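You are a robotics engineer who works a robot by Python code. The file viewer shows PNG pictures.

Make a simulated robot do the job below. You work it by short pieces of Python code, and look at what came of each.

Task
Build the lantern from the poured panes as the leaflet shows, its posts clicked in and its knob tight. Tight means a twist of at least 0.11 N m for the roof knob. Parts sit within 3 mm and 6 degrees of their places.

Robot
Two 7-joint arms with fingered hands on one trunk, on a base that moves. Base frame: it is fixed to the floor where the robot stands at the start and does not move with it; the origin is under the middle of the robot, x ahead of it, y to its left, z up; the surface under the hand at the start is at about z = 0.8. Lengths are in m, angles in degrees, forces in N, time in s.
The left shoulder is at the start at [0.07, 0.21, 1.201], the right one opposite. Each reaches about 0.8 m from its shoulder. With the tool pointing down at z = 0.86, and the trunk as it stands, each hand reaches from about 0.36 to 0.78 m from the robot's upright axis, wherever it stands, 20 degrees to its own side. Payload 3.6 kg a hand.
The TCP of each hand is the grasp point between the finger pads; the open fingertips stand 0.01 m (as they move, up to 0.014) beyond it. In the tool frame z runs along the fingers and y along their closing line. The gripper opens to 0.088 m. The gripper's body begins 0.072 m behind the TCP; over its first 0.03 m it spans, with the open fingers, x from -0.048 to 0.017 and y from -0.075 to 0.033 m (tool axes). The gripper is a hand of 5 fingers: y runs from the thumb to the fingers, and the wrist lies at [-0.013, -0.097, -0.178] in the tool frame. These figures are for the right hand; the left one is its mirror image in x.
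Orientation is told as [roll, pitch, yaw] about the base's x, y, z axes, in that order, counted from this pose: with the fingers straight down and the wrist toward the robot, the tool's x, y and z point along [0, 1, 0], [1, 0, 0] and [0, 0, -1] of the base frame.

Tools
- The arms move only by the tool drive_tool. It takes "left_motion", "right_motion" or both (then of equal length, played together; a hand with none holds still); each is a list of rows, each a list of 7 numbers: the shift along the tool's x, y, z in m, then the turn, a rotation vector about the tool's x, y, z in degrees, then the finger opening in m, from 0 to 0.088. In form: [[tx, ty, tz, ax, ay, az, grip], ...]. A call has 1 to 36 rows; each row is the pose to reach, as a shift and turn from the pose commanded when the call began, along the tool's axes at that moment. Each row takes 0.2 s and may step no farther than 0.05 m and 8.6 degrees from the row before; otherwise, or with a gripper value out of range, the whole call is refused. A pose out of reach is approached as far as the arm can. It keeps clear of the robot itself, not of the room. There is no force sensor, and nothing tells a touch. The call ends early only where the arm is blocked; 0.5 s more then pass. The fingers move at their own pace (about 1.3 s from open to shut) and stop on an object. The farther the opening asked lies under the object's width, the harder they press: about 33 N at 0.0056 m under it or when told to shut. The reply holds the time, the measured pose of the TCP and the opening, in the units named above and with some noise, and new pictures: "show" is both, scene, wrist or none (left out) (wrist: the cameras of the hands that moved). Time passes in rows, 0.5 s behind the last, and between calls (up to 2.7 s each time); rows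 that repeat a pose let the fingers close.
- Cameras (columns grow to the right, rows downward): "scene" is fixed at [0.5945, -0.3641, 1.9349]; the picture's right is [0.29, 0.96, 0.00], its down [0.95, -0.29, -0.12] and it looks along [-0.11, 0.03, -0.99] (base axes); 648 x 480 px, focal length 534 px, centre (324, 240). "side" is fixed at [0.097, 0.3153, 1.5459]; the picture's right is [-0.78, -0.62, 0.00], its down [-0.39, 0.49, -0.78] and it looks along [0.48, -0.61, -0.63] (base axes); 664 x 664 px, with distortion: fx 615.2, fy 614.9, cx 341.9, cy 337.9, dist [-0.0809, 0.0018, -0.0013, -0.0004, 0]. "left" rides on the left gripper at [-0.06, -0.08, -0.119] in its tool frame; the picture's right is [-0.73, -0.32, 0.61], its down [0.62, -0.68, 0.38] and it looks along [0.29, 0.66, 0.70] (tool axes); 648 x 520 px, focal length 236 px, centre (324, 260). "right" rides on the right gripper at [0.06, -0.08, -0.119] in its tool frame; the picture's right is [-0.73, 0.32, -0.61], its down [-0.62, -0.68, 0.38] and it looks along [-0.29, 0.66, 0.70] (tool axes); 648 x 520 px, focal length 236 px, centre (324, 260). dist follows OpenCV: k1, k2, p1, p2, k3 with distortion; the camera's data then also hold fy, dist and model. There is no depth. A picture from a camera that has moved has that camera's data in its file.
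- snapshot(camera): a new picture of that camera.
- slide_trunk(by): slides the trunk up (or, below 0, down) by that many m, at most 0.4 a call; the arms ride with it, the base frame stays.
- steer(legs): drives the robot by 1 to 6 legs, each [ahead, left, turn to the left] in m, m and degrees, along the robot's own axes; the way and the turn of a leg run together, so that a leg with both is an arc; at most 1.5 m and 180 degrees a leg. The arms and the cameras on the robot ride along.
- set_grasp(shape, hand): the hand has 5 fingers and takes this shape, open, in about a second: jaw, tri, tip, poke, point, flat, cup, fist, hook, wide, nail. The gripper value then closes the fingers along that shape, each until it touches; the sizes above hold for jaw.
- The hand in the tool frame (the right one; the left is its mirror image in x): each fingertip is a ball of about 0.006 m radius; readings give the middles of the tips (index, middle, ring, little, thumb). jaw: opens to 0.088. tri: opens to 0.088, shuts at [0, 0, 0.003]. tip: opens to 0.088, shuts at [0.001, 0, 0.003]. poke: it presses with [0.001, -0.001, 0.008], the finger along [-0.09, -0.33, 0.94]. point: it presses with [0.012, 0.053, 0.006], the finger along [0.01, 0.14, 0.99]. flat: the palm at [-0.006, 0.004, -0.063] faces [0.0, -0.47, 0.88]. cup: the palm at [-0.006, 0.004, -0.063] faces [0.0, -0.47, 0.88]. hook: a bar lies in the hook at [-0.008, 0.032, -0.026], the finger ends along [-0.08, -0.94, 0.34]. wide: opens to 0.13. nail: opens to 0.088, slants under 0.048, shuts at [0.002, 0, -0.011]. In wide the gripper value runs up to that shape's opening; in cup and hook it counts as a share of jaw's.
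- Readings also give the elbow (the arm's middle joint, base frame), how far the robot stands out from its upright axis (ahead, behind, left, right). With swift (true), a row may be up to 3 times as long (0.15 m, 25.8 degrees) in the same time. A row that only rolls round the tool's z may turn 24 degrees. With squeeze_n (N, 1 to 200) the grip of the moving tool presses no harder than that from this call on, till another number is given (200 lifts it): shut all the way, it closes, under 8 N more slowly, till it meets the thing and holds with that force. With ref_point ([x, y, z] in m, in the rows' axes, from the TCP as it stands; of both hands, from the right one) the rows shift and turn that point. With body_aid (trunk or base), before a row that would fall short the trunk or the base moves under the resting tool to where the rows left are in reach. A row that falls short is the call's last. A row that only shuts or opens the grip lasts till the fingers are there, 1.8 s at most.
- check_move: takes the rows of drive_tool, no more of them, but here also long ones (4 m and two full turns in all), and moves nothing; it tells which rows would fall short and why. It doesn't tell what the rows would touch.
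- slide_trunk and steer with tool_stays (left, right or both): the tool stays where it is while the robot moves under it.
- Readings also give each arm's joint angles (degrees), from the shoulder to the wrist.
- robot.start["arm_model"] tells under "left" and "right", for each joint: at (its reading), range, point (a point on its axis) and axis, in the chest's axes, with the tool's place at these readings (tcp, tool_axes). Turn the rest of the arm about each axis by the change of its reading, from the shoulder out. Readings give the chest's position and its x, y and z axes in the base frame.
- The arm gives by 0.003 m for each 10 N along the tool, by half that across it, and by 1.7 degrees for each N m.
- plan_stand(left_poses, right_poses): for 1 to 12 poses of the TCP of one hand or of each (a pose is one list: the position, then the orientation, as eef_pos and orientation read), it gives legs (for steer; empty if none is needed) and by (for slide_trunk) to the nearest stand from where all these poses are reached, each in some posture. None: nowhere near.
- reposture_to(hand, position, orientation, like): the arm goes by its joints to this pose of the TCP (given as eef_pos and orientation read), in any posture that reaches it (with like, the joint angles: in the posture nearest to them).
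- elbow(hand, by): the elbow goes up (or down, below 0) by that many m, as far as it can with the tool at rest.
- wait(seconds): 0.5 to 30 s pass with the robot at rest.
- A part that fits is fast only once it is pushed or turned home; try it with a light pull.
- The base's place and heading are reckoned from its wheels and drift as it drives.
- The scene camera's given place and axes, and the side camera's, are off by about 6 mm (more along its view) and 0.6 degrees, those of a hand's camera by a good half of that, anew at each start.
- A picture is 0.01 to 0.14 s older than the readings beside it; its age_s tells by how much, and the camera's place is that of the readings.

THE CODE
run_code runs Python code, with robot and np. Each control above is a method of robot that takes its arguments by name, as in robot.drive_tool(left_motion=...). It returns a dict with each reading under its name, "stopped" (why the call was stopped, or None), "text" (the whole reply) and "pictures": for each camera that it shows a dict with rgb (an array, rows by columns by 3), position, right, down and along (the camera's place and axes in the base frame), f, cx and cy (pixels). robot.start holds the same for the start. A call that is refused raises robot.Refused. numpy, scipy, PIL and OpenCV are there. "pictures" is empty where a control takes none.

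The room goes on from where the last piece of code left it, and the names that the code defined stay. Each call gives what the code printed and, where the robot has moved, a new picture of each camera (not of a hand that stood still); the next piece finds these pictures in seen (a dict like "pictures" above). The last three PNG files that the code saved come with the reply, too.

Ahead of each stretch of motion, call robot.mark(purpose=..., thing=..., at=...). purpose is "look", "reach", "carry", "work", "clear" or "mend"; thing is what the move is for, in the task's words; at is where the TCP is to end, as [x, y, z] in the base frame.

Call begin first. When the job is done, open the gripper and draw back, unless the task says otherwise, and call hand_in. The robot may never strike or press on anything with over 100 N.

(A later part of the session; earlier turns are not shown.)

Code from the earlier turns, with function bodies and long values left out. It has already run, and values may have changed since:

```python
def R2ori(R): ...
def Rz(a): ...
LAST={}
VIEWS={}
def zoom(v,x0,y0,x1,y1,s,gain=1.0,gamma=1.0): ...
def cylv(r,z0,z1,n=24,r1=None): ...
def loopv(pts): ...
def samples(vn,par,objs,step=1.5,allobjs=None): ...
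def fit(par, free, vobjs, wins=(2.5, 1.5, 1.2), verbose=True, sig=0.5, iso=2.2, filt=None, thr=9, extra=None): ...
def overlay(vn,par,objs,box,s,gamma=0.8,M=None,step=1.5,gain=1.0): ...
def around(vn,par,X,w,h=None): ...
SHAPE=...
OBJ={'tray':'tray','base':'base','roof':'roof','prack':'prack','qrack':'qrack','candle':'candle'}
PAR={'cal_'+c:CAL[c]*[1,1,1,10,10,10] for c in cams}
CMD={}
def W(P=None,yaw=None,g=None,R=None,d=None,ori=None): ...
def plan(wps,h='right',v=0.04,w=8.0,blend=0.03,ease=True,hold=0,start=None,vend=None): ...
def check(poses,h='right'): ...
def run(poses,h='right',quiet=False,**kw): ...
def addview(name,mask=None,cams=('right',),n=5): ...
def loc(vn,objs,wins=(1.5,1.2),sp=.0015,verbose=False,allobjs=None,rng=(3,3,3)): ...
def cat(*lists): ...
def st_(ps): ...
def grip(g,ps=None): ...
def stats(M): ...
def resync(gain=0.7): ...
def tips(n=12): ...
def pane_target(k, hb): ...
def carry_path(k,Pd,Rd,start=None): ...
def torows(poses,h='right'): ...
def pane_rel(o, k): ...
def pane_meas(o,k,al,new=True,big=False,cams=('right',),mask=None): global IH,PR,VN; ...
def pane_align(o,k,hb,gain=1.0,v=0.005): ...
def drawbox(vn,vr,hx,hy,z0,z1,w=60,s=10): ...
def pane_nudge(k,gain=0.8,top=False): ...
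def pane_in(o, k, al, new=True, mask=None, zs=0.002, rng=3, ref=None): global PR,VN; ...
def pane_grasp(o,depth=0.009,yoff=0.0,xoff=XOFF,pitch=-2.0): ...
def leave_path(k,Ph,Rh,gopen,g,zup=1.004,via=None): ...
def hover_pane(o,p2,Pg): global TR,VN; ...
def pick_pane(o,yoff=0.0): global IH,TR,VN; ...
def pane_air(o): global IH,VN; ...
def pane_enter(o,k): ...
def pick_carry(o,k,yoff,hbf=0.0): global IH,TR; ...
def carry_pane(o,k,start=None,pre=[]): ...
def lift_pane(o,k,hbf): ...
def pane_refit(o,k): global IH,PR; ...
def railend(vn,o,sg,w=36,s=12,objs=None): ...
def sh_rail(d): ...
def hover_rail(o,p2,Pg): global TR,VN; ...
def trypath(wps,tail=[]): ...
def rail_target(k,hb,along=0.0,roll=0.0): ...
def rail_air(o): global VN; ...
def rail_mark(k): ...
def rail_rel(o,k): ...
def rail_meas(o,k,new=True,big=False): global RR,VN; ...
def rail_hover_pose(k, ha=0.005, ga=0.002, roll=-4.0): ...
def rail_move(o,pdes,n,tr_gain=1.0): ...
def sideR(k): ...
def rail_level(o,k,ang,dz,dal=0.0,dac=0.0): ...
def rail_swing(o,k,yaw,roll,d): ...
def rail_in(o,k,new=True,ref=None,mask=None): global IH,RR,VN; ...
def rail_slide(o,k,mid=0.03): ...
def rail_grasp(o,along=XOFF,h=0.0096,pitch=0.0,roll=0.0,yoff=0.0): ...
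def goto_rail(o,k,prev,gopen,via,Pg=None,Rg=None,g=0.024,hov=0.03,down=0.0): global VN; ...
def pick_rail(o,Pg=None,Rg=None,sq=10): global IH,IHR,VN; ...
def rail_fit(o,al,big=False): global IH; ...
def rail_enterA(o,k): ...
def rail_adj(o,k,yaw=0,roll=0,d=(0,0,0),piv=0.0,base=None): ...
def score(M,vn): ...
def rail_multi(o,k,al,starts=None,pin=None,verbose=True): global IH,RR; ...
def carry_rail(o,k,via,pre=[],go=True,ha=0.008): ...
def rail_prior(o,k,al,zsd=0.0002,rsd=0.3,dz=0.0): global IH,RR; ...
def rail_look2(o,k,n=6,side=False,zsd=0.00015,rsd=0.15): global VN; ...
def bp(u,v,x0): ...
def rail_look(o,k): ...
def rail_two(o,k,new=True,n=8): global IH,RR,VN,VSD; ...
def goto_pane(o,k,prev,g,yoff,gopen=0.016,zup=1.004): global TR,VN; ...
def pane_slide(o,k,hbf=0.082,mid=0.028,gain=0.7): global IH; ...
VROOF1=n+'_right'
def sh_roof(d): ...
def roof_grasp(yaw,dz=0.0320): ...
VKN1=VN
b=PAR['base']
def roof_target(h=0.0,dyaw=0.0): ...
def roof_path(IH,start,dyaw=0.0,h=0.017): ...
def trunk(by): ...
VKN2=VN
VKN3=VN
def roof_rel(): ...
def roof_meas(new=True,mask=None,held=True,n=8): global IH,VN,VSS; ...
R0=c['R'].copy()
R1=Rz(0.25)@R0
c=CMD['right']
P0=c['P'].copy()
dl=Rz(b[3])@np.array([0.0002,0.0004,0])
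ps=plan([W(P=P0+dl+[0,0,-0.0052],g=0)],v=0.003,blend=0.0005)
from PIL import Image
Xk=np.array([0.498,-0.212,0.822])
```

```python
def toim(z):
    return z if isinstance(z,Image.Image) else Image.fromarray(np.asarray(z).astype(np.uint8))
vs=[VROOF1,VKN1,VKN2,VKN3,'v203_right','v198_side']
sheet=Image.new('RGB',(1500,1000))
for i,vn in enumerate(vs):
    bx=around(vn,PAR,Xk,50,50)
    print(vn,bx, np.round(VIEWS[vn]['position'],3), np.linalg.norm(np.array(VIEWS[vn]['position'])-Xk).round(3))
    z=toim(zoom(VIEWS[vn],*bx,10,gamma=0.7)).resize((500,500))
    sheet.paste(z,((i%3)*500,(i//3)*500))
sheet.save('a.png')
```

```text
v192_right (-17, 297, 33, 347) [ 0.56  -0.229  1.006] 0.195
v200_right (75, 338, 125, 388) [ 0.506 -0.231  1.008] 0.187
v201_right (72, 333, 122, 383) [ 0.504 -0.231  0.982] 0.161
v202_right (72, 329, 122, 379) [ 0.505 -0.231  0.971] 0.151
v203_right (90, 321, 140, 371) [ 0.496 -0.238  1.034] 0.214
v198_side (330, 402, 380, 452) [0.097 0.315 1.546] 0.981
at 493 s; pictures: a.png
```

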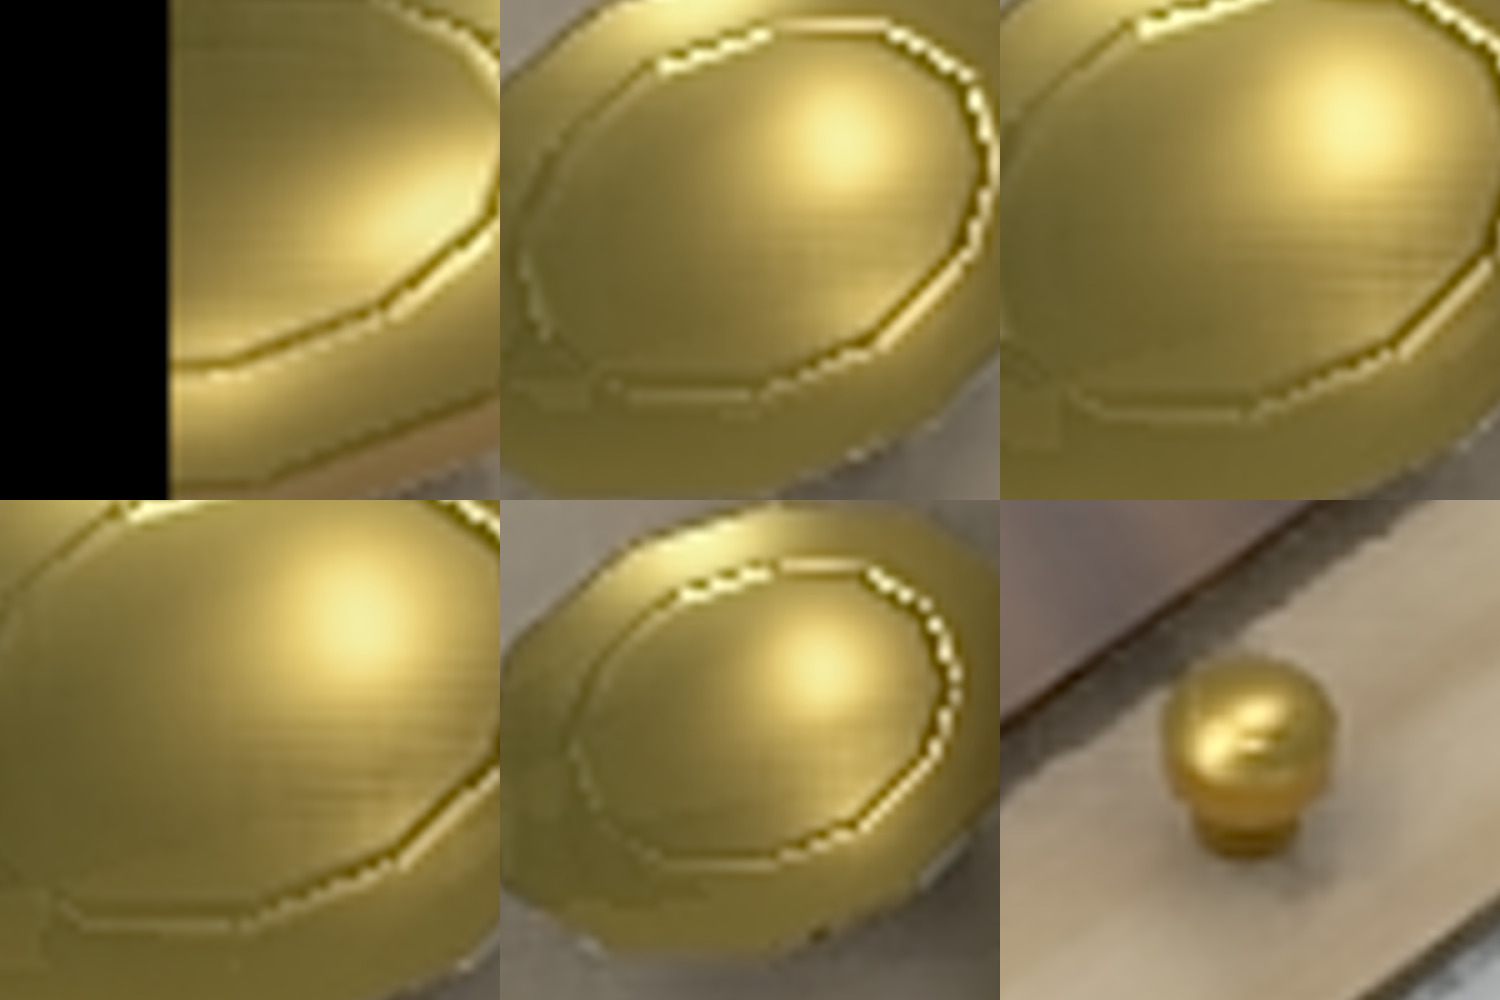

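```python
cands=[]
for vn,v in VIEWS.items():
    if v['cam'] not in ('right','left'): continue
    p=np.array(v['position']); d=Xk-p
    z=d@np.array(v['along'])
    if z<0.03: continue
    u=v['cx']+v['f']*(d@np.array(v['right']))/z; w=v['cy']+v['f']*(d@np.array(v['down']))/z
    if 25<u<620 and 25<w<495:
        el=np.degrees(np.arctan2(-d[2],np.hypot(d[0],d[1])))
        rgb=np.asarray(v['rgb'])[int(w)-2:int(w)+3,int(u)-2:int(u)+3].reshape(-1,3).mean(0)
        gold= rgb[0]>1.5*rgb[2] and rgb[0]>50
        cands.append((vn,round(np.linalg.norm(d),3),round(el),int(u),int(w),gold,rgb.round()))
cands.sort(key=lambda c:c[2])
for c in cands[:70]: print(c)
print(len(cands))
```

```text
('s0_right', np.float64(0.512), 54, 138, 187, np.True_, array([104.,  86.,  32.]))
('v1_right', np.float64(0.492), 72, 105, 286, np.True_, array([76., 64., 22.]))
('v202_right', np.float64(0.151), 82, 77, 360, np.True_, array([67., 58., 20.]))
('v201_right', np.float64(0.161), 83, 82, 360, np.True_, array([76., 65., 23.]))
('v203_right', np.float64(0.214), 83, 104, 351, np.True_, array([73., 62., 22.]))
('v200_right', np.float64(0.187), 84, 82, 366, np.True_, array([71., 61., 22.]))
6
at 493 s; pictures: none, as the robot has not moved
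```

```python
sheet=Image.new('RGB',(1500,1000))
for i,(vn,w) in enumerate([(VKN1,110),(VKN3,130),('v203_right',100),('s0_right',44),('v208_side',36),('v208_scene',30)]):
    try:
        bx=around(vn,PAR,Xk,w,w)
        z=toim(zoom(VIEWS[vn],*bx,10,gamma=0.7)).resize((500,500),Image.BICUBIC)
        sheet.paste(z,((i%3)*500,(i//3)*500))
    except Exception as e: print(vn,e)
sheet.save('a.png')
```

```text
at 493 s; pictures: a.png
```

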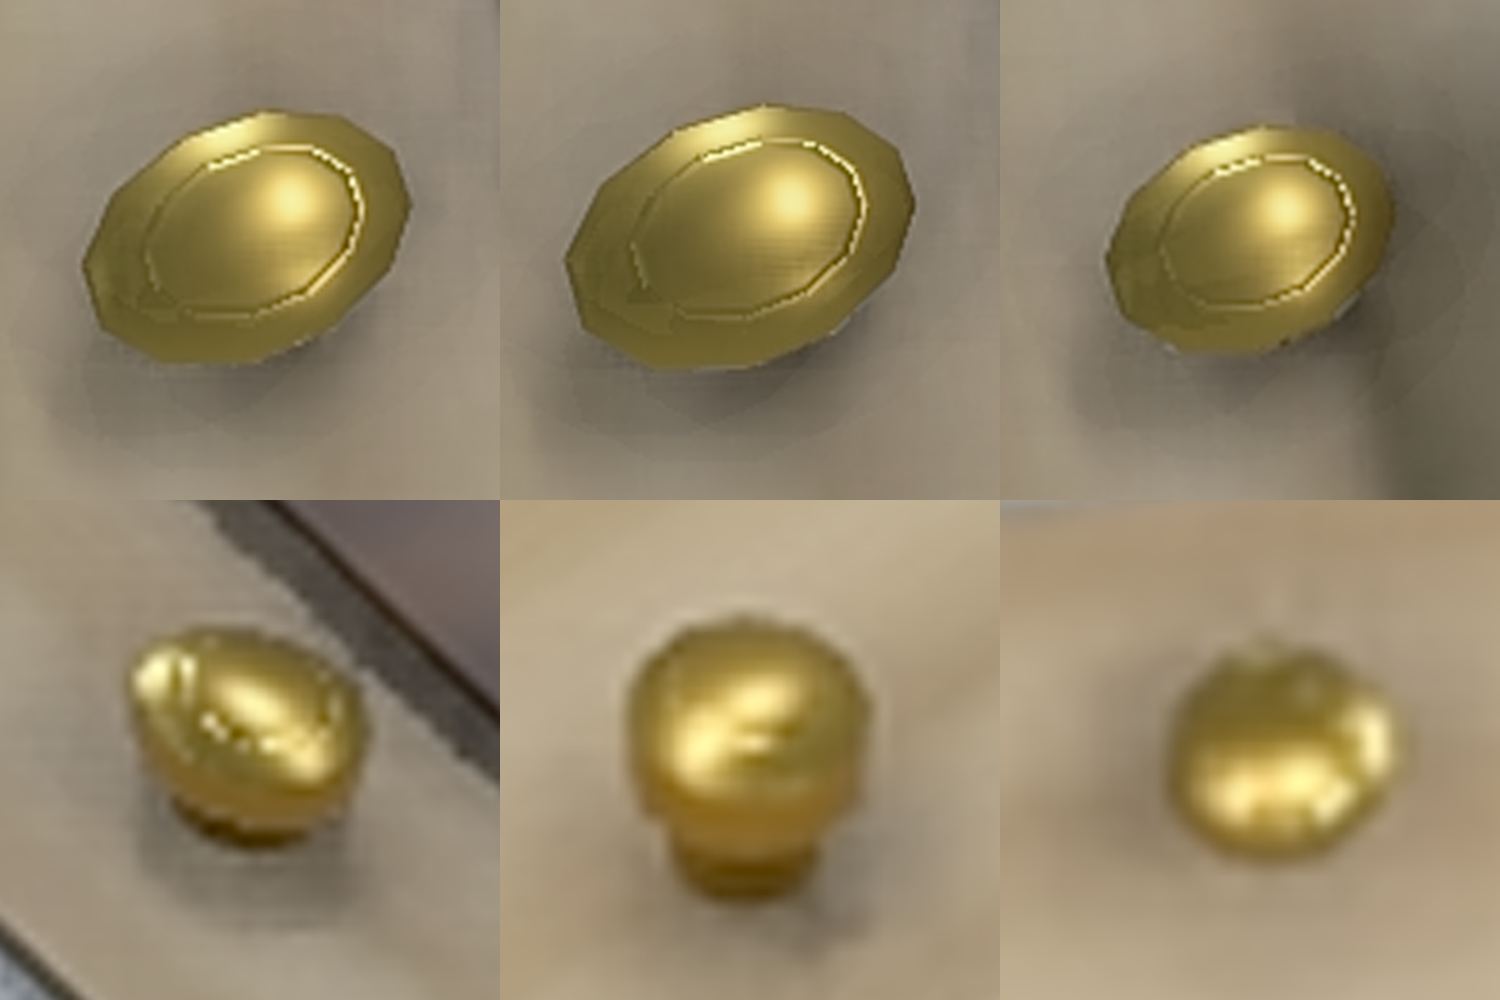

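```python
c=CMD['right']; P0=c['P'].copy()
print(P0, R2ori(c['R']))
def kpath(yaw,zend=0.826,via=((0.515,-0.45,1.02),(0.53,-0.27,0.93))):
    y0=R2ori(c['R'])[2]
    wp=[W(P=P0+[0,0,0.045],R=c['R'],g=0.052)]
    for k,vv in enumerate(via):
        wp.append(W(P=np.array(vv),yaw=y0+(yaw-y0)*(k+1)/len(via),g=0.052))
    wp+= [W(P=np.array([0.498,-0.212,0.875]),yaw=yaw,g=0.052),W(P=np.array([0.498,-0.212,zend]),yaw=yaw,g=0.052)]
    return plan(wp,v=0.04)
for yaw in [40,20,0,-20,-40]:
    ps=kpath(yaw); print(yaw,len(ps)); r=check(ps); print(r)
print(LAST["right joints allow a turn about the tool's z of"], LAST['trunk travel left (down, up)'])
```

```text
[ 0.4364 -0.7048  1.0152] [0.   0.   0.25]
40 18
every row is in reach
right fingertips at the last pose, as now bent (base frame): [[0.501, -0.191, 0.823], [0.515, -0.198, 0.823], [0.513, -0.226, 0.881], [0.521, -0.232, 0.886], [0.488, -0.231, 0.824]]
20 18
every row is in reach
right fingertips at the last pose, as now bent (base frame): [[0.508, -0.193, 0.823], [0.519, -0.204, 0.823], [0.507, -0.231, 0.881], [0.513, -0.239, 0.886], [0.482, -0.226, 0.824]]
0 18
every row is in reach
right fingertips at the last pose, as now bent (base frame): [[0.514, -0.198, 0.823], [0.52, -0.212, 0.823], [0.5, -0.233, 0.881], [0.503, -0.242, 0.886], [0.478, -0.22, 0.824]]
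-20 18
every row is in reach
right fingertips at the last pose, as now bent (base frame): [[0.518, -0.204, 0.823], [0.519, -0.219, 0.823], [0.493, -0.232, 0.881], [0.492, -0.242, 0.886], [0.477, -0.213, 0.824]]
-40 18
every row is in reach
right fingertips at the last pose, as now bent (base frame): [[0.519, -0.212, 0.823], [0.515, -0.226, 0.823], [0.487, -0.23, 0.881], [0.482, -0.238, 0.886], [0.478, -0.206, 0.824]]
[110.0, -20.0] [-0.762, 0.178]
at 493 s; pictures: scene, side
```

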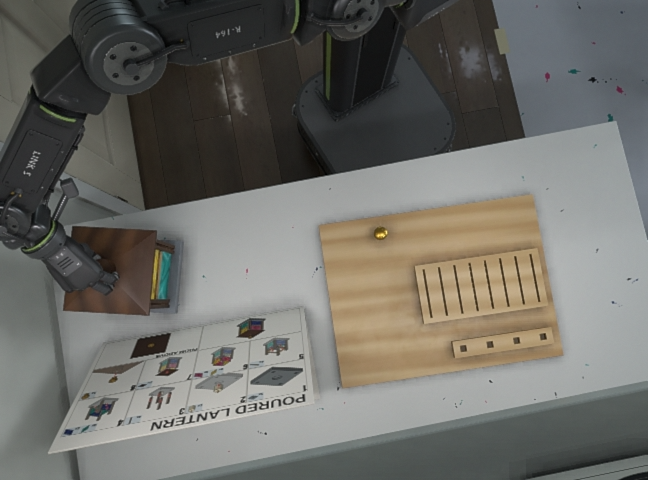

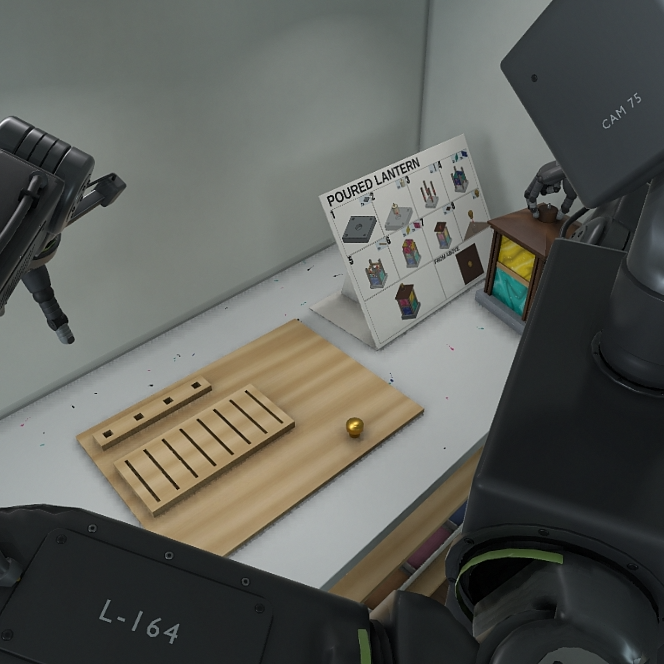

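```python
R0=np.array([[0,1,0],[1,0,0],[0,0,-1.0]])
import types,dis
mine=set('r c dl P0 R0 R1 ps Xk ims vn im f vs sheet i bx z toim cands v p d u w el rgb gold yaw kpath e k'.split())
def gl(code):
    s=set(x.argval for x in dis.get_instructions(code) if x.opname in('LOAD_GLOBAL','LOAD_NAME'))
    for cc in code.co_consts:
        if isinstance(cc,types.CodeType): s|=gl(cc)
    return s
ALLG=set()
for nm_,fn_ in list(globals().items()):
    if isinstance(fn_,types.FunctionType) and fn_.__globals__ is globals():
        g_=gl(fn_.__code__); ALLG|=g_
        if g_&mine: print(nm_,g_&mine)
print(R2ori(CMD['right']['R']), LAST['right_orientation'])
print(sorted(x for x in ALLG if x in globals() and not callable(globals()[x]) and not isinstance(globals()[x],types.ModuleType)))
```

```text
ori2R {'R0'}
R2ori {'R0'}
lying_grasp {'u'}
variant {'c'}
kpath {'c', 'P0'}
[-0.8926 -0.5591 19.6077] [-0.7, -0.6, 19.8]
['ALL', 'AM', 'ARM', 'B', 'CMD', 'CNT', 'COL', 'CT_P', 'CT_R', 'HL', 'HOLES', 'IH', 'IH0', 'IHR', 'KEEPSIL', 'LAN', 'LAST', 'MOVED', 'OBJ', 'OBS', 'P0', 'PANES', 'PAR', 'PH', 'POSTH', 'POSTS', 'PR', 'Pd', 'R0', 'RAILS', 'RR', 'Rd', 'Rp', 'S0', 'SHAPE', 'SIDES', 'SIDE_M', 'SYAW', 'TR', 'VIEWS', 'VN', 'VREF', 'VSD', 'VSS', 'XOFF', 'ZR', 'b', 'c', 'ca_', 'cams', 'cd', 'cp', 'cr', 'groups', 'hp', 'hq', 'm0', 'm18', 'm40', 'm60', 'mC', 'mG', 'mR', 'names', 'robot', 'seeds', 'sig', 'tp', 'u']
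at 493 s; pictures: none, as the robot has not moved
```

```python
c=CMD['right']; P0=c['P'].copy()
for yaw in [30,15,0,-20]:
    ps=kpath(yaw); print(yaw,len(ps)); r=check(ps)
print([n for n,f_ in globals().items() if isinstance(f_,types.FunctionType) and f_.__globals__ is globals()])
```

```text
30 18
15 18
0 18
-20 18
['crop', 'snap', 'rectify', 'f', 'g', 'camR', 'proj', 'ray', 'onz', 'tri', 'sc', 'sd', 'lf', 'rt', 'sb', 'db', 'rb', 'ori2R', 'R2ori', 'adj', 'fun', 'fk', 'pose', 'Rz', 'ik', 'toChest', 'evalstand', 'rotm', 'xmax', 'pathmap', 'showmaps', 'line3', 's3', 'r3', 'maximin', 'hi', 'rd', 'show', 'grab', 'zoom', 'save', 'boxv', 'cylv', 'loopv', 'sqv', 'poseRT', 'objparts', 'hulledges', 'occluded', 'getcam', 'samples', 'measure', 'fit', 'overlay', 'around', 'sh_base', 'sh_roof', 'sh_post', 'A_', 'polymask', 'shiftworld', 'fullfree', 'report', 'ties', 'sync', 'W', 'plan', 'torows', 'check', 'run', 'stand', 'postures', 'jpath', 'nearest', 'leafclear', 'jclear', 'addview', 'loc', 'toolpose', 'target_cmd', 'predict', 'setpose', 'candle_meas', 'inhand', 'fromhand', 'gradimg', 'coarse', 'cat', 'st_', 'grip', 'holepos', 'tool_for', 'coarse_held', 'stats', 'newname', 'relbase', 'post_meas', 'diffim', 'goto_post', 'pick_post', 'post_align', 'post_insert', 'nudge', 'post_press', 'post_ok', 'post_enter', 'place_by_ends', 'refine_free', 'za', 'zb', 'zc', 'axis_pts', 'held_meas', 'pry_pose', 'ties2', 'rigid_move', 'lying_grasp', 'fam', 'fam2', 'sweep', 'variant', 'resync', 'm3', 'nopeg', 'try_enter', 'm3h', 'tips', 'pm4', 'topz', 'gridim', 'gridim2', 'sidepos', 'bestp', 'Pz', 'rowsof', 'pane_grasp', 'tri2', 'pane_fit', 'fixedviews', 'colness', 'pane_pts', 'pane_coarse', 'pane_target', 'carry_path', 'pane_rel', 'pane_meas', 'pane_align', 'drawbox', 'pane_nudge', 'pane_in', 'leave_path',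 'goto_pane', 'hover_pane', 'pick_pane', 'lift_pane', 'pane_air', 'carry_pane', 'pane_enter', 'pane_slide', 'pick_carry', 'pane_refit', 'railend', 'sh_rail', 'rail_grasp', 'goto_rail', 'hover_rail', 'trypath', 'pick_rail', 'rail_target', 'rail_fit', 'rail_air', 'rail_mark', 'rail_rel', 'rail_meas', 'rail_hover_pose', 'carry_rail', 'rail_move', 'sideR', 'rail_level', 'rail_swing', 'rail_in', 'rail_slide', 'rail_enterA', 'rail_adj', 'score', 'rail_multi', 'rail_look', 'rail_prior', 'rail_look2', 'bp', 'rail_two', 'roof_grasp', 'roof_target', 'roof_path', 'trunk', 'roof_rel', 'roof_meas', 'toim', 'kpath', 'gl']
at 493 s; pictures: scene, side
```

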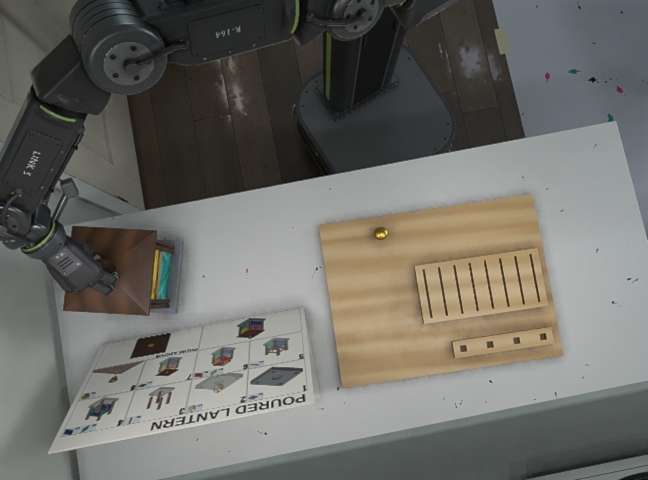

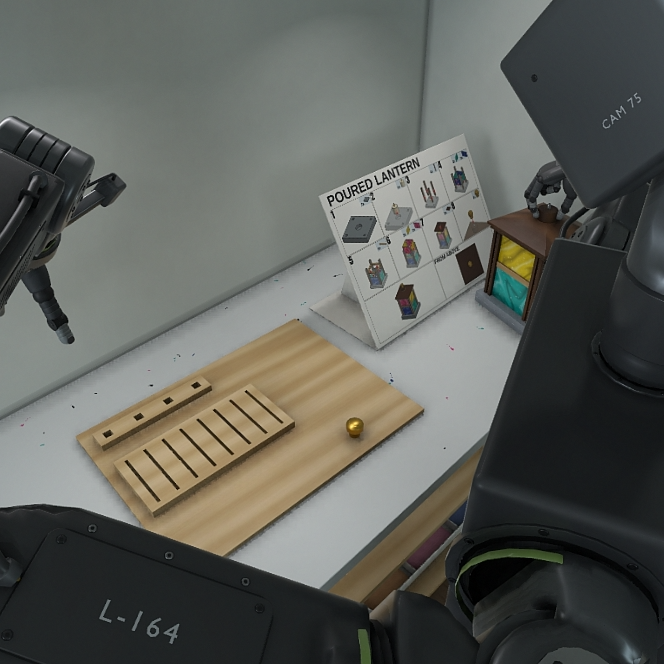

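```python
for yaw in [30,15,0,-20]:
    ps=kpath(yaw); print(yaw,str(check(ps))[:60].replace('\n',' | '))
print(np.round(cylv(1,0,1,4),2)); print(PAR['d_candle'], PAR['candle'], [ (k,np.array(v).shape) for k,v in SHAPE['candle'](PAR['d_candle'])])
import dis
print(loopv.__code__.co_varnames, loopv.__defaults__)
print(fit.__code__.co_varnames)
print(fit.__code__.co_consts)
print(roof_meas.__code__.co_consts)
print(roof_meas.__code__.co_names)
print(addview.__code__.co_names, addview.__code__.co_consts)
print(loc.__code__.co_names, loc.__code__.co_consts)
```

```text
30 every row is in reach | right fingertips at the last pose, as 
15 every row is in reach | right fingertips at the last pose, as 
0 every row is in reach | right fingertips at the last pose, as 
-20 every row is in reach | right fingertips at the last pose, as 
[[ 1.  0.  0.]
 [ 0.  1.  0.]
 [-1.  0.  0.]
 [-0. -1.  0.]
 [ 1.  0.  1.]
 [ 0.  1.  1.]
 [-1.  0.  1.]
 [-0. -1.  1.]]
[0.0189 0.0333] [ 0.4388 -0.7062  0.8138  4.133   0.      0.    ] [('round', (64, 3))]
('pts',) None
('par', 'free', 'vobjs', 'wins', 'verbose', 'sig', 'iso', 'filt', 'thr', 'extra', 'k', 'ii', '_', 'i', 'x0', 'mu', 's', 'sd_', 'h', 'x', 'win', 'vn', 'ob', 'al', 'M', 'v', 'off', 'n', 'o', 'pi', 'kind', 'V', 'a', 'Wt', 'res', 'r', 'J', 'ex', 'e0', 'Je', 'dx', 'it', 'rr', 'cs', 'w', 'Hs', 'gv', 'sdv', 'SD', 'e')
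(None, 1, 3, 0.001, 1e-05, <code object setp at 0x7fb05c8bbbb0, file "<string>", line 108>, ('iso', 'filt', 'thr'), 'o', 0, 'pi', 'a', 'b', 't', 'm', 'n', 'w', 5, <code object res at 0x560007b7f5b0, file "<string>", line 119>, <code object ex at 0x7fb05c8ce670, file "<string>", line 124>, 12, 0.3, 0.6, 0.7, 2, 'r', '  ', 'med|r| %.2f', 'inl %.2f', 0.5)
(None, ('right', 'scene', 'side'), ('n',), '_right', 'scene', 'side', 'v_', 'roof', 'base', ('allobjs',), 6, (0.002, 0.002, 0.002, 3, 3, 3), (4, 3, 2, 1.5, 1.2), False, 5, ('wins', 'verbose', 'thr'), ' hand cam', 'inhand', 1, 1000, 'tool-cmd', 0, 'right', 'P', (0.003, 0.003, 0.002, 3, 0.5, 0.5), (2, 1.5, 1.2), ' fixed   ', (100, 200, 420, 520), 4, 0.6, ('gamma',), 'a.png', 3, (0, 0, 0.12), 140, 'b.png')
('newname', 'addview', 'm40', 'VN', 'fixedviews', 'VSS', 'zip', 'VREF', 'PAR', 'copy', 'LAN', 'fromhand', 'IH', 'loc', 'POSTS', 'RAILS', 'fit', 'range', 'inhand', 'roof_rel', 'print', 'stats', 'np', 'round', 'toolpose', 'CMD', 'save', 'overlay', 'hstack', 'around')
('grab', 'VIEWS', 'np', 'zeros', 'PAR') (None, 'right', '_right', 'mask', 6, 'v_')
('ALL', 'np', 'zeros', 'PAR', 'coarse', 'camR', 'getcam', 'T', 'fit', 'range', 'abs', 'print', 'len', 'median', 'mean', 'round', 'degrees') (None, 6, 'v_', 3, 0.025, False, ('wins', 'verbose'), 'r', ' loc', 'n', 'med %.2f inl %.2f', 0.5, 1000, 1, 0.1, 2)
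at 493 s; pictures: scene, side
```

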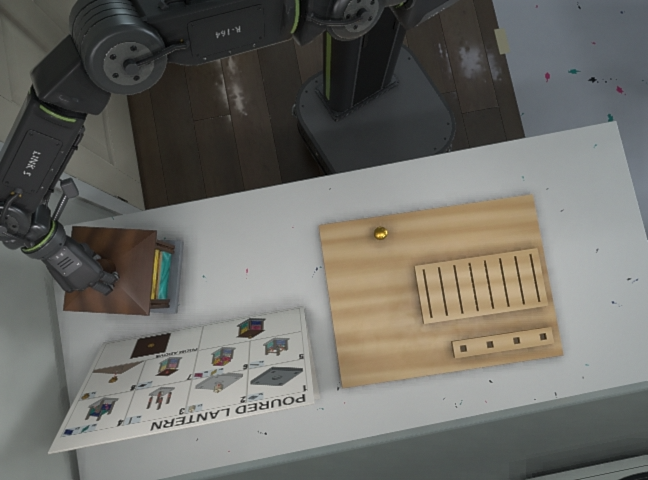

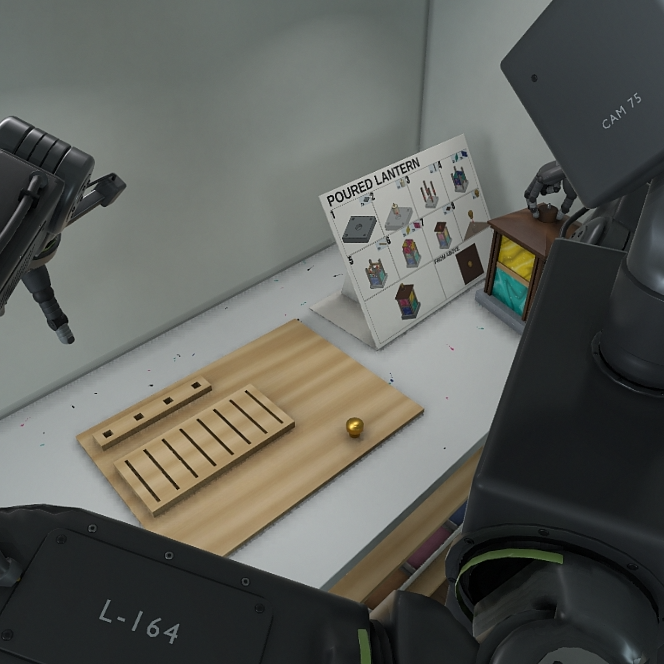

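```python
def brief(fn,maxn=400):
    out=[]
    for x in dis.get_instructions(fn):
        if x.opname in('CACHE','PRECALL','PUSH_NULL','RESUME','EXTENDED_ARG'): continue
        if x.starts_line: out.append('\n')
        if x.opname.startswith('LOAD'): out.append(str(x.argval) if not isinstance(x.argval,types.CodeType) else '<code>')
        elif x.opname.startswith('STORE_FAST'): out.append('->'+str(x.argval))
        else: out.append('['+x.opname.lower()+(' %s'%x.argrepr if x.argrepr else (' %d'%x.arg if x.arg is not None else ''))+']')
    print(' '.join(out[:maxn]))
brief(roof_meas,520)
print('-----'); brief(fit,200)
print('-----'); brief(samples,300)
```

```text
new [to_bool] [pop_jump_if_false to L5] 
 newname [call 0] ->nm addview ('nm', 'mask') [pop_jump_if_not_none to L1] m40 [jump_forward to L2] mask ('right', 'scene', 'side') n ('n',) [call_kw 4] [pop_top] nm _right [binary_op +] [store_global VN] fixedviews nm scene side [build_list 2] [call 2] [store_global VSS] 
 zip VSS VREF [call 2] [get_iter] [for_iter to L4] [unpack_sequence 2] ->('v_', 'r_') PAR v_ r_ [binary_op +] [binary_subscr] copy [call 0] PAR v_ v_ [binary_op +] [store_subscr] [jump_backward to L3] [end_for] [pop_top] 
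 roof LAN [contains_op 1] [pop_jump_if_false to L6] LAN roof [build_list 1] [binary_op +] [jump_forward to L7] LAN ->al 
 held [to_bool] [pop_jump_if_false to L8] fromhand roof VN IH [call 3] [pop_top] 
 loc VN base [build_list 1] POSTS [binary_op +] RAILS [binary_op +] al ('allobjs',) [call_kw 3] [pop_top] 
 held [to_bool] [pop_jump_if_false to L9] fromhand roof VN IH [call 3] [pop_top] 
 fit PAR roof range 6 [call 1] None [build_list 0] (0.002, 0.002, 0.002, 3, 3, 3) [list_extend 1] [build_tuple 3] [build_map 1] VN roof [build_list 1] al [build_tuple 2] [build_map 1] (4, 3, 2, 1.5, 1.2) False 5 ('wins', 'verbose', 'thr') [call_kw 6] [unpack_sequence 2] ->('M', 'SD') 
 held [to_bool] [pop_jump_if_false to L10] inhand roof VN [call 2] [store_global IH] 
 roof_rel [call 0] ->r1 PAR roof [binary_subscr] copy [call 0] ->p_ print  hand cam r1 stats M [call 1] inhand np round inhand roof VN [call 2] 1 [binary_subscr] 1000 [binary_op *] 1 [call 2] tool-cmd np round toolpose VN [call 1] 0 [binary_subscr] CMD right [binary_subscr] P [binary_subscr] [binary_op -] 1000 [binary_op *] 1 [call 2] [call 7] [pop_top] 
 fit PAR roof range 6 [call 1] None [build_list 0] (0.003, 0.003, 0.002, 3, 0.5, 0.5) [list_extend 1] [build_tuple 3] [build_map 1] VSS [get_iter] v_ [swap 2] [build_map 0] [swap 2] [get_iter] [for_iter to L12] ->('v_', 'v_') roof [build_list 1] al [build_tuple 2] [map_add 2] [jump_backward to L11] [end_for] [pop_top] [swap 2] ->v_ (2, 1.5, 1.2) False 5 ('wins', 'verbose', 'thr') [call_kw 6] [unpack_sequence 2] ->('M', 'SD') 
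 print  fixed    roof_rel [call 0] stats M [call 1] [call 3] [pop_top] p_ PAR roof [store_subscr] 
 save overlay VN PAR al (100, 200, 420, 520) 4 0.6 ('gamma',) [call_kw 6] a.png [call 2] [pop_top] 
 save np hstack VSS [get_iter] v_ [swap 2] [build_list 0] [swap 2] [get_iter] [for_iter to L14] ->v_ overlay v_ PAR al around v_ PAR PAR base [binary_subscr] None 3 [binary_slice] [build_list 0] (0, 0, 0.12) [list_extend 1] [binary_op +] 140 140 [call 5] 5 [call 5] [list_append 2] [jump_backward to L13] [end_for] [pop_top] [swap 2] ->v_ [call 1] b.png [call 2] [pop_top] [return_const None] 
 [swap 2] [pop_top] 
 [swap 2] ->v_ [reraise 0] 
 [swap 2] [pop_top] 
 [swap 2] ->v_ [reraise 0]
-----

 [make_cell par] [make_cell extra] [make_cell AR] [make_cell keys] [make_cell setp] [make_cell used] 
 free items [call 0] [get_iter] k ii _ i [swap 5] [build_list 0] [swap 2] [get_iter] [for_iter to L4] [unpack_sequence 2] ->k [unpack_sequence 3] ->ii [pop_top] ->('_', 'ii') [get_iter] [get_iter] [for_iter to L3] ->('i', 'k') i [build_tuple 2] [list_append 3] [jump_backward to L2] [end_for] [pop_top] [jump_backward to L1] [end_for] [pop_top] [swap 5] ->i ->_ ->ii ->k [store_deref keys] 
 np array keys [get_iter] k i [swap 3] [build_list 0] [swap 2] [get_iter] [for_iter to L6] [unpack_sequence 2] ->('k', 'i') par k [binary_subscr] i [binary_subscr] [list_append 2] [jump_backward to L5] [end_for] [pop_top] [swap 3] ->i ->k [call 1] ->x0 
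 np array keys [get_iter] k i [swap 3] [build_list 0] [swap 2] [get_iter] [for_iter to L10] [unpack_sequence 2] ->('k', 'i') ('free', 'k') [binary_subscr] 1 [binary_subscr] [pop_jump_if_not_none to L8] par k [binary_subscr] i [binary_subscr] [jump_forward to L9] ('free', 'k') [binary_subscr] 1 [binary_subscr] i [binary_subscr] [list_append 2] [jump_backward to L7] [end_for] [pop_top] [swap 3] ->i ->k [call 1] ->mu 
 np concatenate free items [call 0] [get_iter] k ii _ s [swap 5] [build_list 0] [swap 2] [get_iter] [for_iter to L12] [unpack_sequence 2] ->k [unpack_sequence 3] ->('ii', '_') ->s np broadcast_to np array s float [call 2] len ii [call 1] [build_tuple 1] [call 2] [list_append 2] [jump_backward to L11] [end_for] [pop_top] [swap 5] ->s ->_ ->ii ->k [call 1] ->sd_ 
 np array keys [get_iter] k i [swap 3] [build_list 0] [swap 2] [get_iter] [for_iter to L16] [unpack_sequence 2] ->('k', 'i') k OBJ [contains_op 0] [pop_jump_if_false to L14] i 3 [compare_op bool(>=)] [pop_jump_if_false to L14] 0.001 [jump_forward to L15] 1e-05 [list_append 2] [jump_backward to L13] [end_for] [pop_top] [swap 3] ->i ->k [call 1] ->h 
 keys par [build_tuple 2] <code> [make_function] [set_function_attribute closure] [store_deref setp]
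-----

 getcam ('vn', 'par') [call 2] ->('c', 'c') position [binary_subscr] ->C [build_list 0] ->S [build_list 0] ->hulls 
 VIEWS vn [binary_subscr] f32 [binary_subscr] shape None 2 [binary_slice] [unpack_sequence 2] ->('Hh', 'Ww') 
 allobjs [copy 1] [to_bool] [pop_jump_if_true to L1] [pop_top] objs [get_iter] [for_iter to L23] ->o 
 enumerate objparts ('o', 'par') [call 2] [call 1] [get_iter] [for_iter to L22] [unpack_sequence 2] ->pi [unpack_sequence 2] ->('kind', 'V') 
 kind ('solid', 'round', 'occ') [contains_op 0] [pop_jump_if_false to L9] 
 hulledges V [call 1] [unpack_sequence 2] ->E ->Eq hulls append Eq [call 1] [pop_top] [build_list 0] ->L 
 kind occ [compare_op bool(==)] [pop_jump_if_false to L4] [jump_backward to L3] 
 E [get_iter] [for_iter to L8] [unpack_sequence 4] ->a ->b ->e1 ->e2 
 e1 None 3 [binary_slice] C [binary_op @] e1 3 [binary_subscr] [binary_op +] 0 [compare_op >] ->f1 e2 None 3 [binary_slice] C [binary_op @] e2 3 [binary_subscr] [binary_op +] 0 [compare_op >] ->f2 
 f1 [to_bool] [pop_jump_if_true to L6] f2 [to_bool] [pop_jump_if_true to L6] [jump_backward to L5] 
 f1 f2 [compare_op !=] ->sil 
 kind round [compare_op bool(==)] [pop_jump_if_false to L7] sil [to_bool] [pop_jump_if_true to L7] e1 None 3 [binary_slice] e2 None 3 [binary_slice] [binary_op @] 0.8 [compare_op bool(>)] [pop_jump_if_false to L7] [jump_backward to L5] 
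 L append a b sil [build_tuple 3] [call 1] [pop_top] [jump_backward to L5] 
 [end_for] [pop_top] [jump_forward to L13] 
 kind loop [compare_op bool(==)] [pop_jump_if_false to L12] range len V [call 1] [call 1] [get_iter] i [swap 2] [build_list 0] [swap 2] [get_iter] [for_iter to L11] ->i i i 1 [binary_op +] len V [call 1] [binary_op %] True [build_tuple 3] [list_append 2] [jump_backward to L10] [end_for] [pop_top] ->L ->i [jump_forward to L13] 
 (0, 1, True) [build_list 1] ->L 
 L [get_iter] [for_iter to L21] [unpack_sequence 3] ->a ->b ->sil 
 V a b [build_list 2] [binary_subscr] C [binary_op -] c along [binary_subscr] [binary_op @] ->dz 
 dz max [call 0] 0.03 [compare_op bool(<)] [pop_jump_if_false to L15] [jump_backward to L14] 
 np linspace 0 1 41 [call 3] ->ts V a [binary_subscr] np outer ts V b [binary_subscr] V a [binary_subscr] [binary_op -] [call 2] [binary_op +] ->Xs Xs C [binary_op -] c along [binary_subscr] [binary_op @] 0.03 [compare_op >] ->ok 
 ok sum [call 0] 2 [compare_op bool(<)] [pop_jump_if_false to L16] [jump_backward to L14] 
 ts ok [binary_subscr] ->ts proj c Xs ok [binary_subscr] [call 2] ->uv np r_ 0 np cumsum np minimum np linalg norm np diff uv 0 ('axis',) [call_kw 2] 1 ('axis',) [call_kw 2] 200 [call 2] [call 1] [build_tuple 2]
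at 493 s; pictures: none, as the robot has not moved
```

```python
def ring12(r,z,n=12):
    a=np.arange(n)*2*np.pi/n
    return np.c_[r*np.cos(a),r*np.sin(a),np.full(n,z)]
def sh_knob(d):
    rn,hn,r1,r2,z2,r4,z4=d[:7]
    return [('round',cylv(rn,0,hn,24)),('solid',np.vstack([ring12(r1,hn),ring12(r2,z2),ring12(r4,z4)]))]
SHAPE['knob']=sh_knob; OBJ['knob']='knob'
PAR['d_knob']=np.array([0.008,0.011,0.011,0.014,0.022,0.0092,0.028])
PAR['knob']=np.array([0.498,-0.212,0.8077,0,0,0.])
KV=[VROOF1,VKN1,VKN2,VKN3,'v203_right']
# rough yaw search from outline vertices in VKN3
best=[]
for yw in range(0,30,3):
    PAR['knob']=np.array([0.498,-0.212,0.8077,yw,0,0.]); PAR['d_knob']=np.array([0.008,0.011,0.011,0.014,0.022,0.0092,0.028])
    M,SD=fit(PAR,{'knob':([0,1,3],None,[0.004,0.004,8]),'d_knob':([3,4,5,6],None,[0.002,0.003,0.002,0.003])},{v_:(['knob'],['knob']) for v_ in KV},wins=(6,4,3,2,1.5),verbose=False,thr=5)
    st=stats(M); sc_=sum(s[0]*s[2] for s in st.values())
    best.append((sc_,PAR['knob'].copy(),PAR['d_knob'].copy())); print(yw,round(sc_),np.round(PAR['knob'],4),np.round(PAR['d_knob']*1000,1))
best.sort(key=lambda x:-x[0]); PAR['knob']=best[0][1].copy(); PAR['d_knob']=best[0][2].copy()
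def ksheet(lst,objs=['knob'],name='a.png',gamma=0.7):
    sheet=Image.new('RGB',(1500,500*((len(lst)+2)//3)))
    for i,(vn,w) in enumerate(lst):
        X=PAR['knob'][:3]+[0,0,0.016]
        bx=around(vn,PAR,X,w,w)
        s=max(1,int(round(500/w)))
        z=toim(overlay(vn,PAR,objs,bx,s,gamma=gamma)).resize((500,500),Image.BICUBIC)
        sheet.paste(z,((i%3)*500,(i//3)*500))
    sheet.save(name)
ksheet([(VKN1,100),(VKN3,125),(VROOF1,125),('s0_right',42),('v198_side',36),('v198_scene',30)])
```

```text
0 882 [ 0.499  -0.2109  0.8077 10.1842  0.      0.    ] [ 8.  11.  11.  14.  23.2  9.  27.1]
3 876 [ 0.499  -0.2109  0.8077 10.1796  0.      0.    ] [ 8.  11.  11.  14.  23.2  9.  27.1]
6 873 [ 0.499  -0.2109  0.8077 10.2217  0.      0.    ] [ 8.  11.  11.  14.  23.2  9.  27.2]
9 876 [ 0.499  -0.2109  0.8077 10.2342  0.      0.    ] [ 8.  11.  11.  14.  23.2  9.  27.1]
12 875 [ 0.499  -0.2109  0.8077 10.2299  0.      0.    ] [ 8.  11.  11.  14.  23.2  9.  27.2]
15 869 [ 0.499  -0.2109  0.8077 10.237   0.      0.    ] [ 8.  11.  11.  14.  23.2  9.  27.2]
18 869 [ 0.499  -0.2109  0.8077 10.2575  0.      0.    ] [ 8.  11.  11.  14.  23.2  9.  27.1]
21 812 [ 0.499  -0.2111  0.8077 10.2337  0.      0.    ] [ 8.  11.  11.  13.8 25.1  8.9 29.2]
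24 793 [ 0.499  -0.2109  0.8077 12.8771  0.      0.    ] [ 8.  11.  11.  14.  23.2  9.  27.2]
27 582 [ 0.499  -0.2109  0.8077 29.0701  0.      0.    ] [ 8.  11.  11.  14.  22.7  9.1 27. ]
at 493 s; pictures: a.png
```

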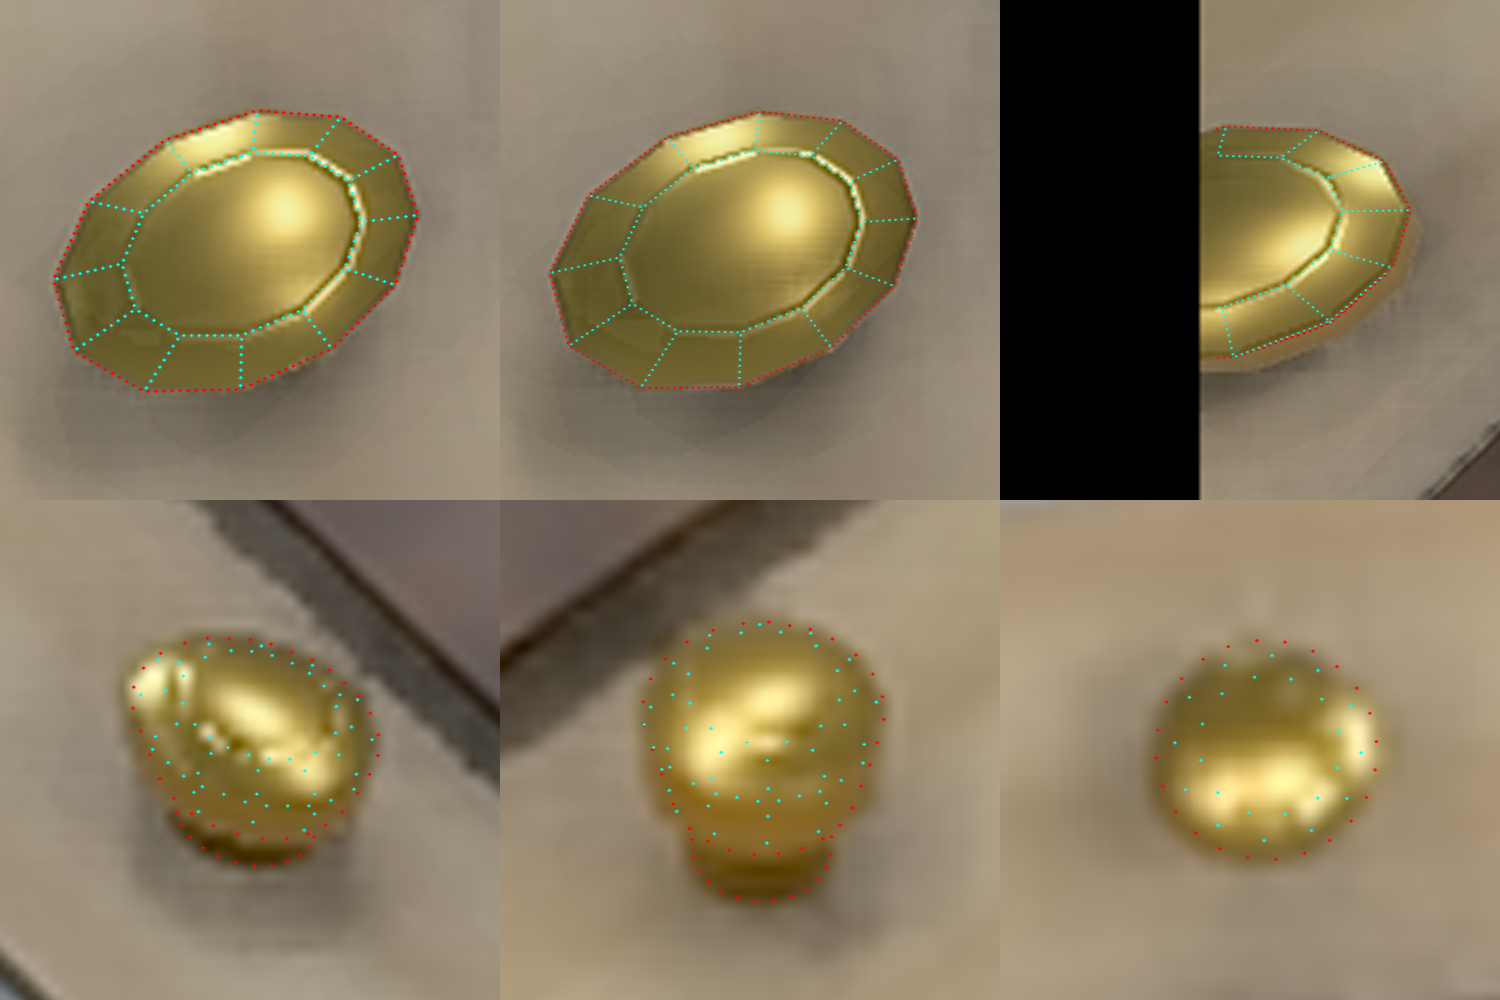

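```python
c=CMD['right']; P0=c['P'].copy()
robot.mark(purpose='clear',thing='roof',at=[float(x) for x in P0+[0,0,0.045]])
ps=plan([W(P=P0+[0,0,0.002],R=c['R'],g=0.052)],v=0.003)
ps=grip(0.052,ps) if False else ps
print(len(ps), ps[-1])
```

```text
1 (array([ 0.4364, -0.7048,  1.0172]), array([[-0.3354,  0.942 ,  0.0144],
       [ 0.9419,  0.3356, -0.0114],
       [-0.0156,  0.0098, -0.9998]]), 0.052)
at 493 s; pictures: none, as the robot has not moved
```

```python
brief(grip); print('---'); brief(st_); print('---'); brief(cat); print('---'); brief(leave_path,260); print('---'); brief(run,330); print('---'); brief(resync); print('---'); brief(tips)
```

```text
ps [to_bool] [pop_jump_if_false to L1] st_ ps [call 1] [jump_forward to L2] CMD right [binary_subscr] ->('c', 'c') P [binary_subscr] copy [call 0] c R [binary_subscr] copy [call 0] g [build_tuple 3] [build_list 1] [return_value]
---
dict ps -1 [binary_subscr] 0 [binary_subscr] ps -1 [binary_subscr] 1 [binary_subscr] ps -1 [binary_subscr] 2 [binary_subscr] ('P', 'R', 'g') [call_kw 3] [return_value]
---

 lists [get_iter] l p [swap 3] [build_list 0] [swap 2] [get_iter] [for_iter to L4] ->('l', 'l') [get_iter] [get_iter] [for_iter to L3] ->('p', 'p') [list_append 3] [jump_backward to L2] [end_for] [pop_top] [jump_backward to L1] [end_for] [pop_top] [swap 3] ->p ->l [return_value] 
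 [swap 2] [pop_top] 
 [swap 3] ->p ->l [reraise 0]
---

 CMD right [binary_subscr] P [binary_subscr] ->c grip gopen [call 1] ->p1 
 A_ c 0 [binary_subscr] c 1 [binary_subscr] max ('zup', 'c') 2 [binary_subscr] 0.03 [binary_op +] [call 2] [call 3] ->top 
 ('p1', 'top') 2 [binary_subscr] c 2 [binary_subscr] [binary_op -] 0.06 [compare_op bool(<)] [pop_jump_if_false to L1] plan W top [call 1] [build_list 1] 0.03 st_ p1 [call 1] False ('v', 'start', 'ease') [call_kw 4] [jump_forward to L2] plan W c [build_list 0] (0, 0, 0.015) [list_extend 1] [binary_op +] [call 1] W top [call 1] [build_list 2] 0.03 st_ p1 [call 1] False 0 ('v', 'start', 'ease', 'blend') [call_kw 5] [binary_op +=] ->p1 
 R2ori Rh [call 1] 2 [binary_subscr] ->yh 
 k ('left', 'right') [contains_op 0] [pop_jump_if_false to L3] -110 ->y0 W top [build_list 0] (0.02, 0.05, 0.022) [list_extend 1] [binary_op +] -98 [call 2] W [build_list 0] (0.5, -0.52, 1.03) [list_extend 1] ('y0', 'yh') y0 [binary_op -] 0.27 [binary_op *] [binary_op +] [call 2] W [build_list 0] (0.56, -0.34, 1.0) [list_extend 1] ('y0', 'yh') y0 [binary_op -] 0.55 [binary_op *] [binary_op +] g [call 3] [build_list 3] ->wp [jump_forward to L4] 
 -20 ->y0 W top [build_list 0] (0.02, 0.05, 0.018) [list_extend 1] [binary_op +] -15 [call 2] W [build_list 0] (0.5, -0.5, 1.02) [list_extend 1] ('y0', 'yh') y0 [binary_op -] 0.25 [binary_op *] [binary_op +] [call 2] W [build_list 0] (0.56, -0.34, 0.99) [list_extend 1] ('y0', 'yh') y0 [binary_op -] 0.55 [binary_op *] [binary_op +] g [call 3] [build_list 3] ->wp 
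 via [pop_jump_if_none to L5] wp None 2 [binary_slice] via [binary_op +] ->wp 
 wp W Ph [build_list 0] (-0.008, -0.03, 0.028) [list_extend 1] [binary_op +] ('Rh', 'g') ('R', 'g') [call_kw 3] W ('Ph', 'Rh') ('R',) [call_kw 2] [build_list 2] [binary_op +=] ->wp 
 p1 plan wp st_ p1 [call 1] 0.025 ('start', 'blend') [call_kw 3] [build_tuple 2] [return_value]
---

 range 0 len poses [call 1] 36 [call 3] [get_iter] [for_iter to L5] ->i 
 ('poses', 'i') i 36 [binary_op +] [binary_slice] ->part 
 rd robot drive_tool () [build_map 0] h _motion [binary_op +] torows ('part', 'h') [call 2] [build_map 1] [dict_merge 1] kw [dict_merge 1] [call_function_ex 1] [call 1] ->r 
 part -1 [binary_subscr] [unpack_sequence 3] ->('P', 'R') ->g dict P copy [call 0] R copy [call 0] g ('P', 'R', 'g') [call_kw 3] CMD h [store_subscr] 
 np array ('r', 'h') _eef_pos [binary_op +] [binary_subscr] [call 1] P [binary_op -] ->e np degrees Rot from_matrix ori2R ('r', 'h') _orientation [binary_op +] [binary_subscr] [call 1] R T [binary_op @] [call 1] as_rotvec [call 0] [call 1] ->eo 
 quiet [to_bool] [pop_jump_if_false to L2] r stopped [binary_subscr] [to_bool] [pop_jump_if_false to L3] print t %.1f r clock [binary_subscr] [binary_op %] pos np array ('r', 'h') _eef_pos [binary_op +] [binary_subscr] [call 1] ('r', 'h') _orientation [binary_op +] [binary_subscr] err mm np round e 1000 [binary_op *] 1 [call 2] deg np round eo 1 [call 2] w ('r', 'h') _width [binary_op +] [binary_subscr] q np round ('r', 'h') _joint angles [binary_op +] [binary_subscr] [call 1] astype int [call 1] tolist [call 0] cz r chest position [binary_subscr] 2 [binary_subscr] [call 14] [pop_top] 
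 r stopped [binary_subscr] [to_bool] [pop_jump_if_true to L4] [jump_backward to L1] 
 print STOPPED r stopped [binary_subscr] [call 2] [pop_top] sync h [call 1] [pop_top] g CMD h [binary_subscr] g [store_subscr] RuntimeError stopped [call 1] [raise_varargs 1] 
 [end_for] [pop_top] 
 r [return_value]
---

 toolpose VN [call 1] [unpack_sequence 2] ->('Pt', 'Rt') CMD right [binary_subscr] ->c 
 c P [binary_subscr] ('gain', 'Pt') c P [binary_subscr] [binary_op -] [binary_op *] [binary_op +] c P [store_subscr] Rot from_rotvec gain Rot from_matrix ('Rt', 'c') R [binary_subscr] T [binary_op @] [call 1] as_rotvec [call 0] [binary_op *] [call 1] as_matrix [call 0] c R [binary_subscr] [binary_op @] c R [store_subscr] [return_const None]
---

 [build_list 0] ->out np random RandomState 1 [call 1] ->rs CMD right [binary_subscr] ->c 
 range n [call 1] [get_iter] [for_iter to L2] ->i 
 rs uniform -0.004 0.004 3 [call 3] ->d 
 check c P [binary_subscr] d [binary_op +] c R [binary_subscr] c g [binary_subscr] [build_tuple 3] [build_list 1] [call 1] ->t np array ast literal_eval re search \(base frame\): (\[\[.*?\]\]) t [call 2] group 1 [call 1] [call 1] [call 1] ->T 
 out append ('T', 'c') P [binary_subscr] [binary_op -] d [binary_op -] c R [binary_subscr] [binary_op @] [call 1] [pop_top] [jump_backward to L1] 
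 [end_for] [pop_top] 
 np mean out 0 [call 2] [return_value]
at 493 s; pictures: none, as the robot has not moved
```

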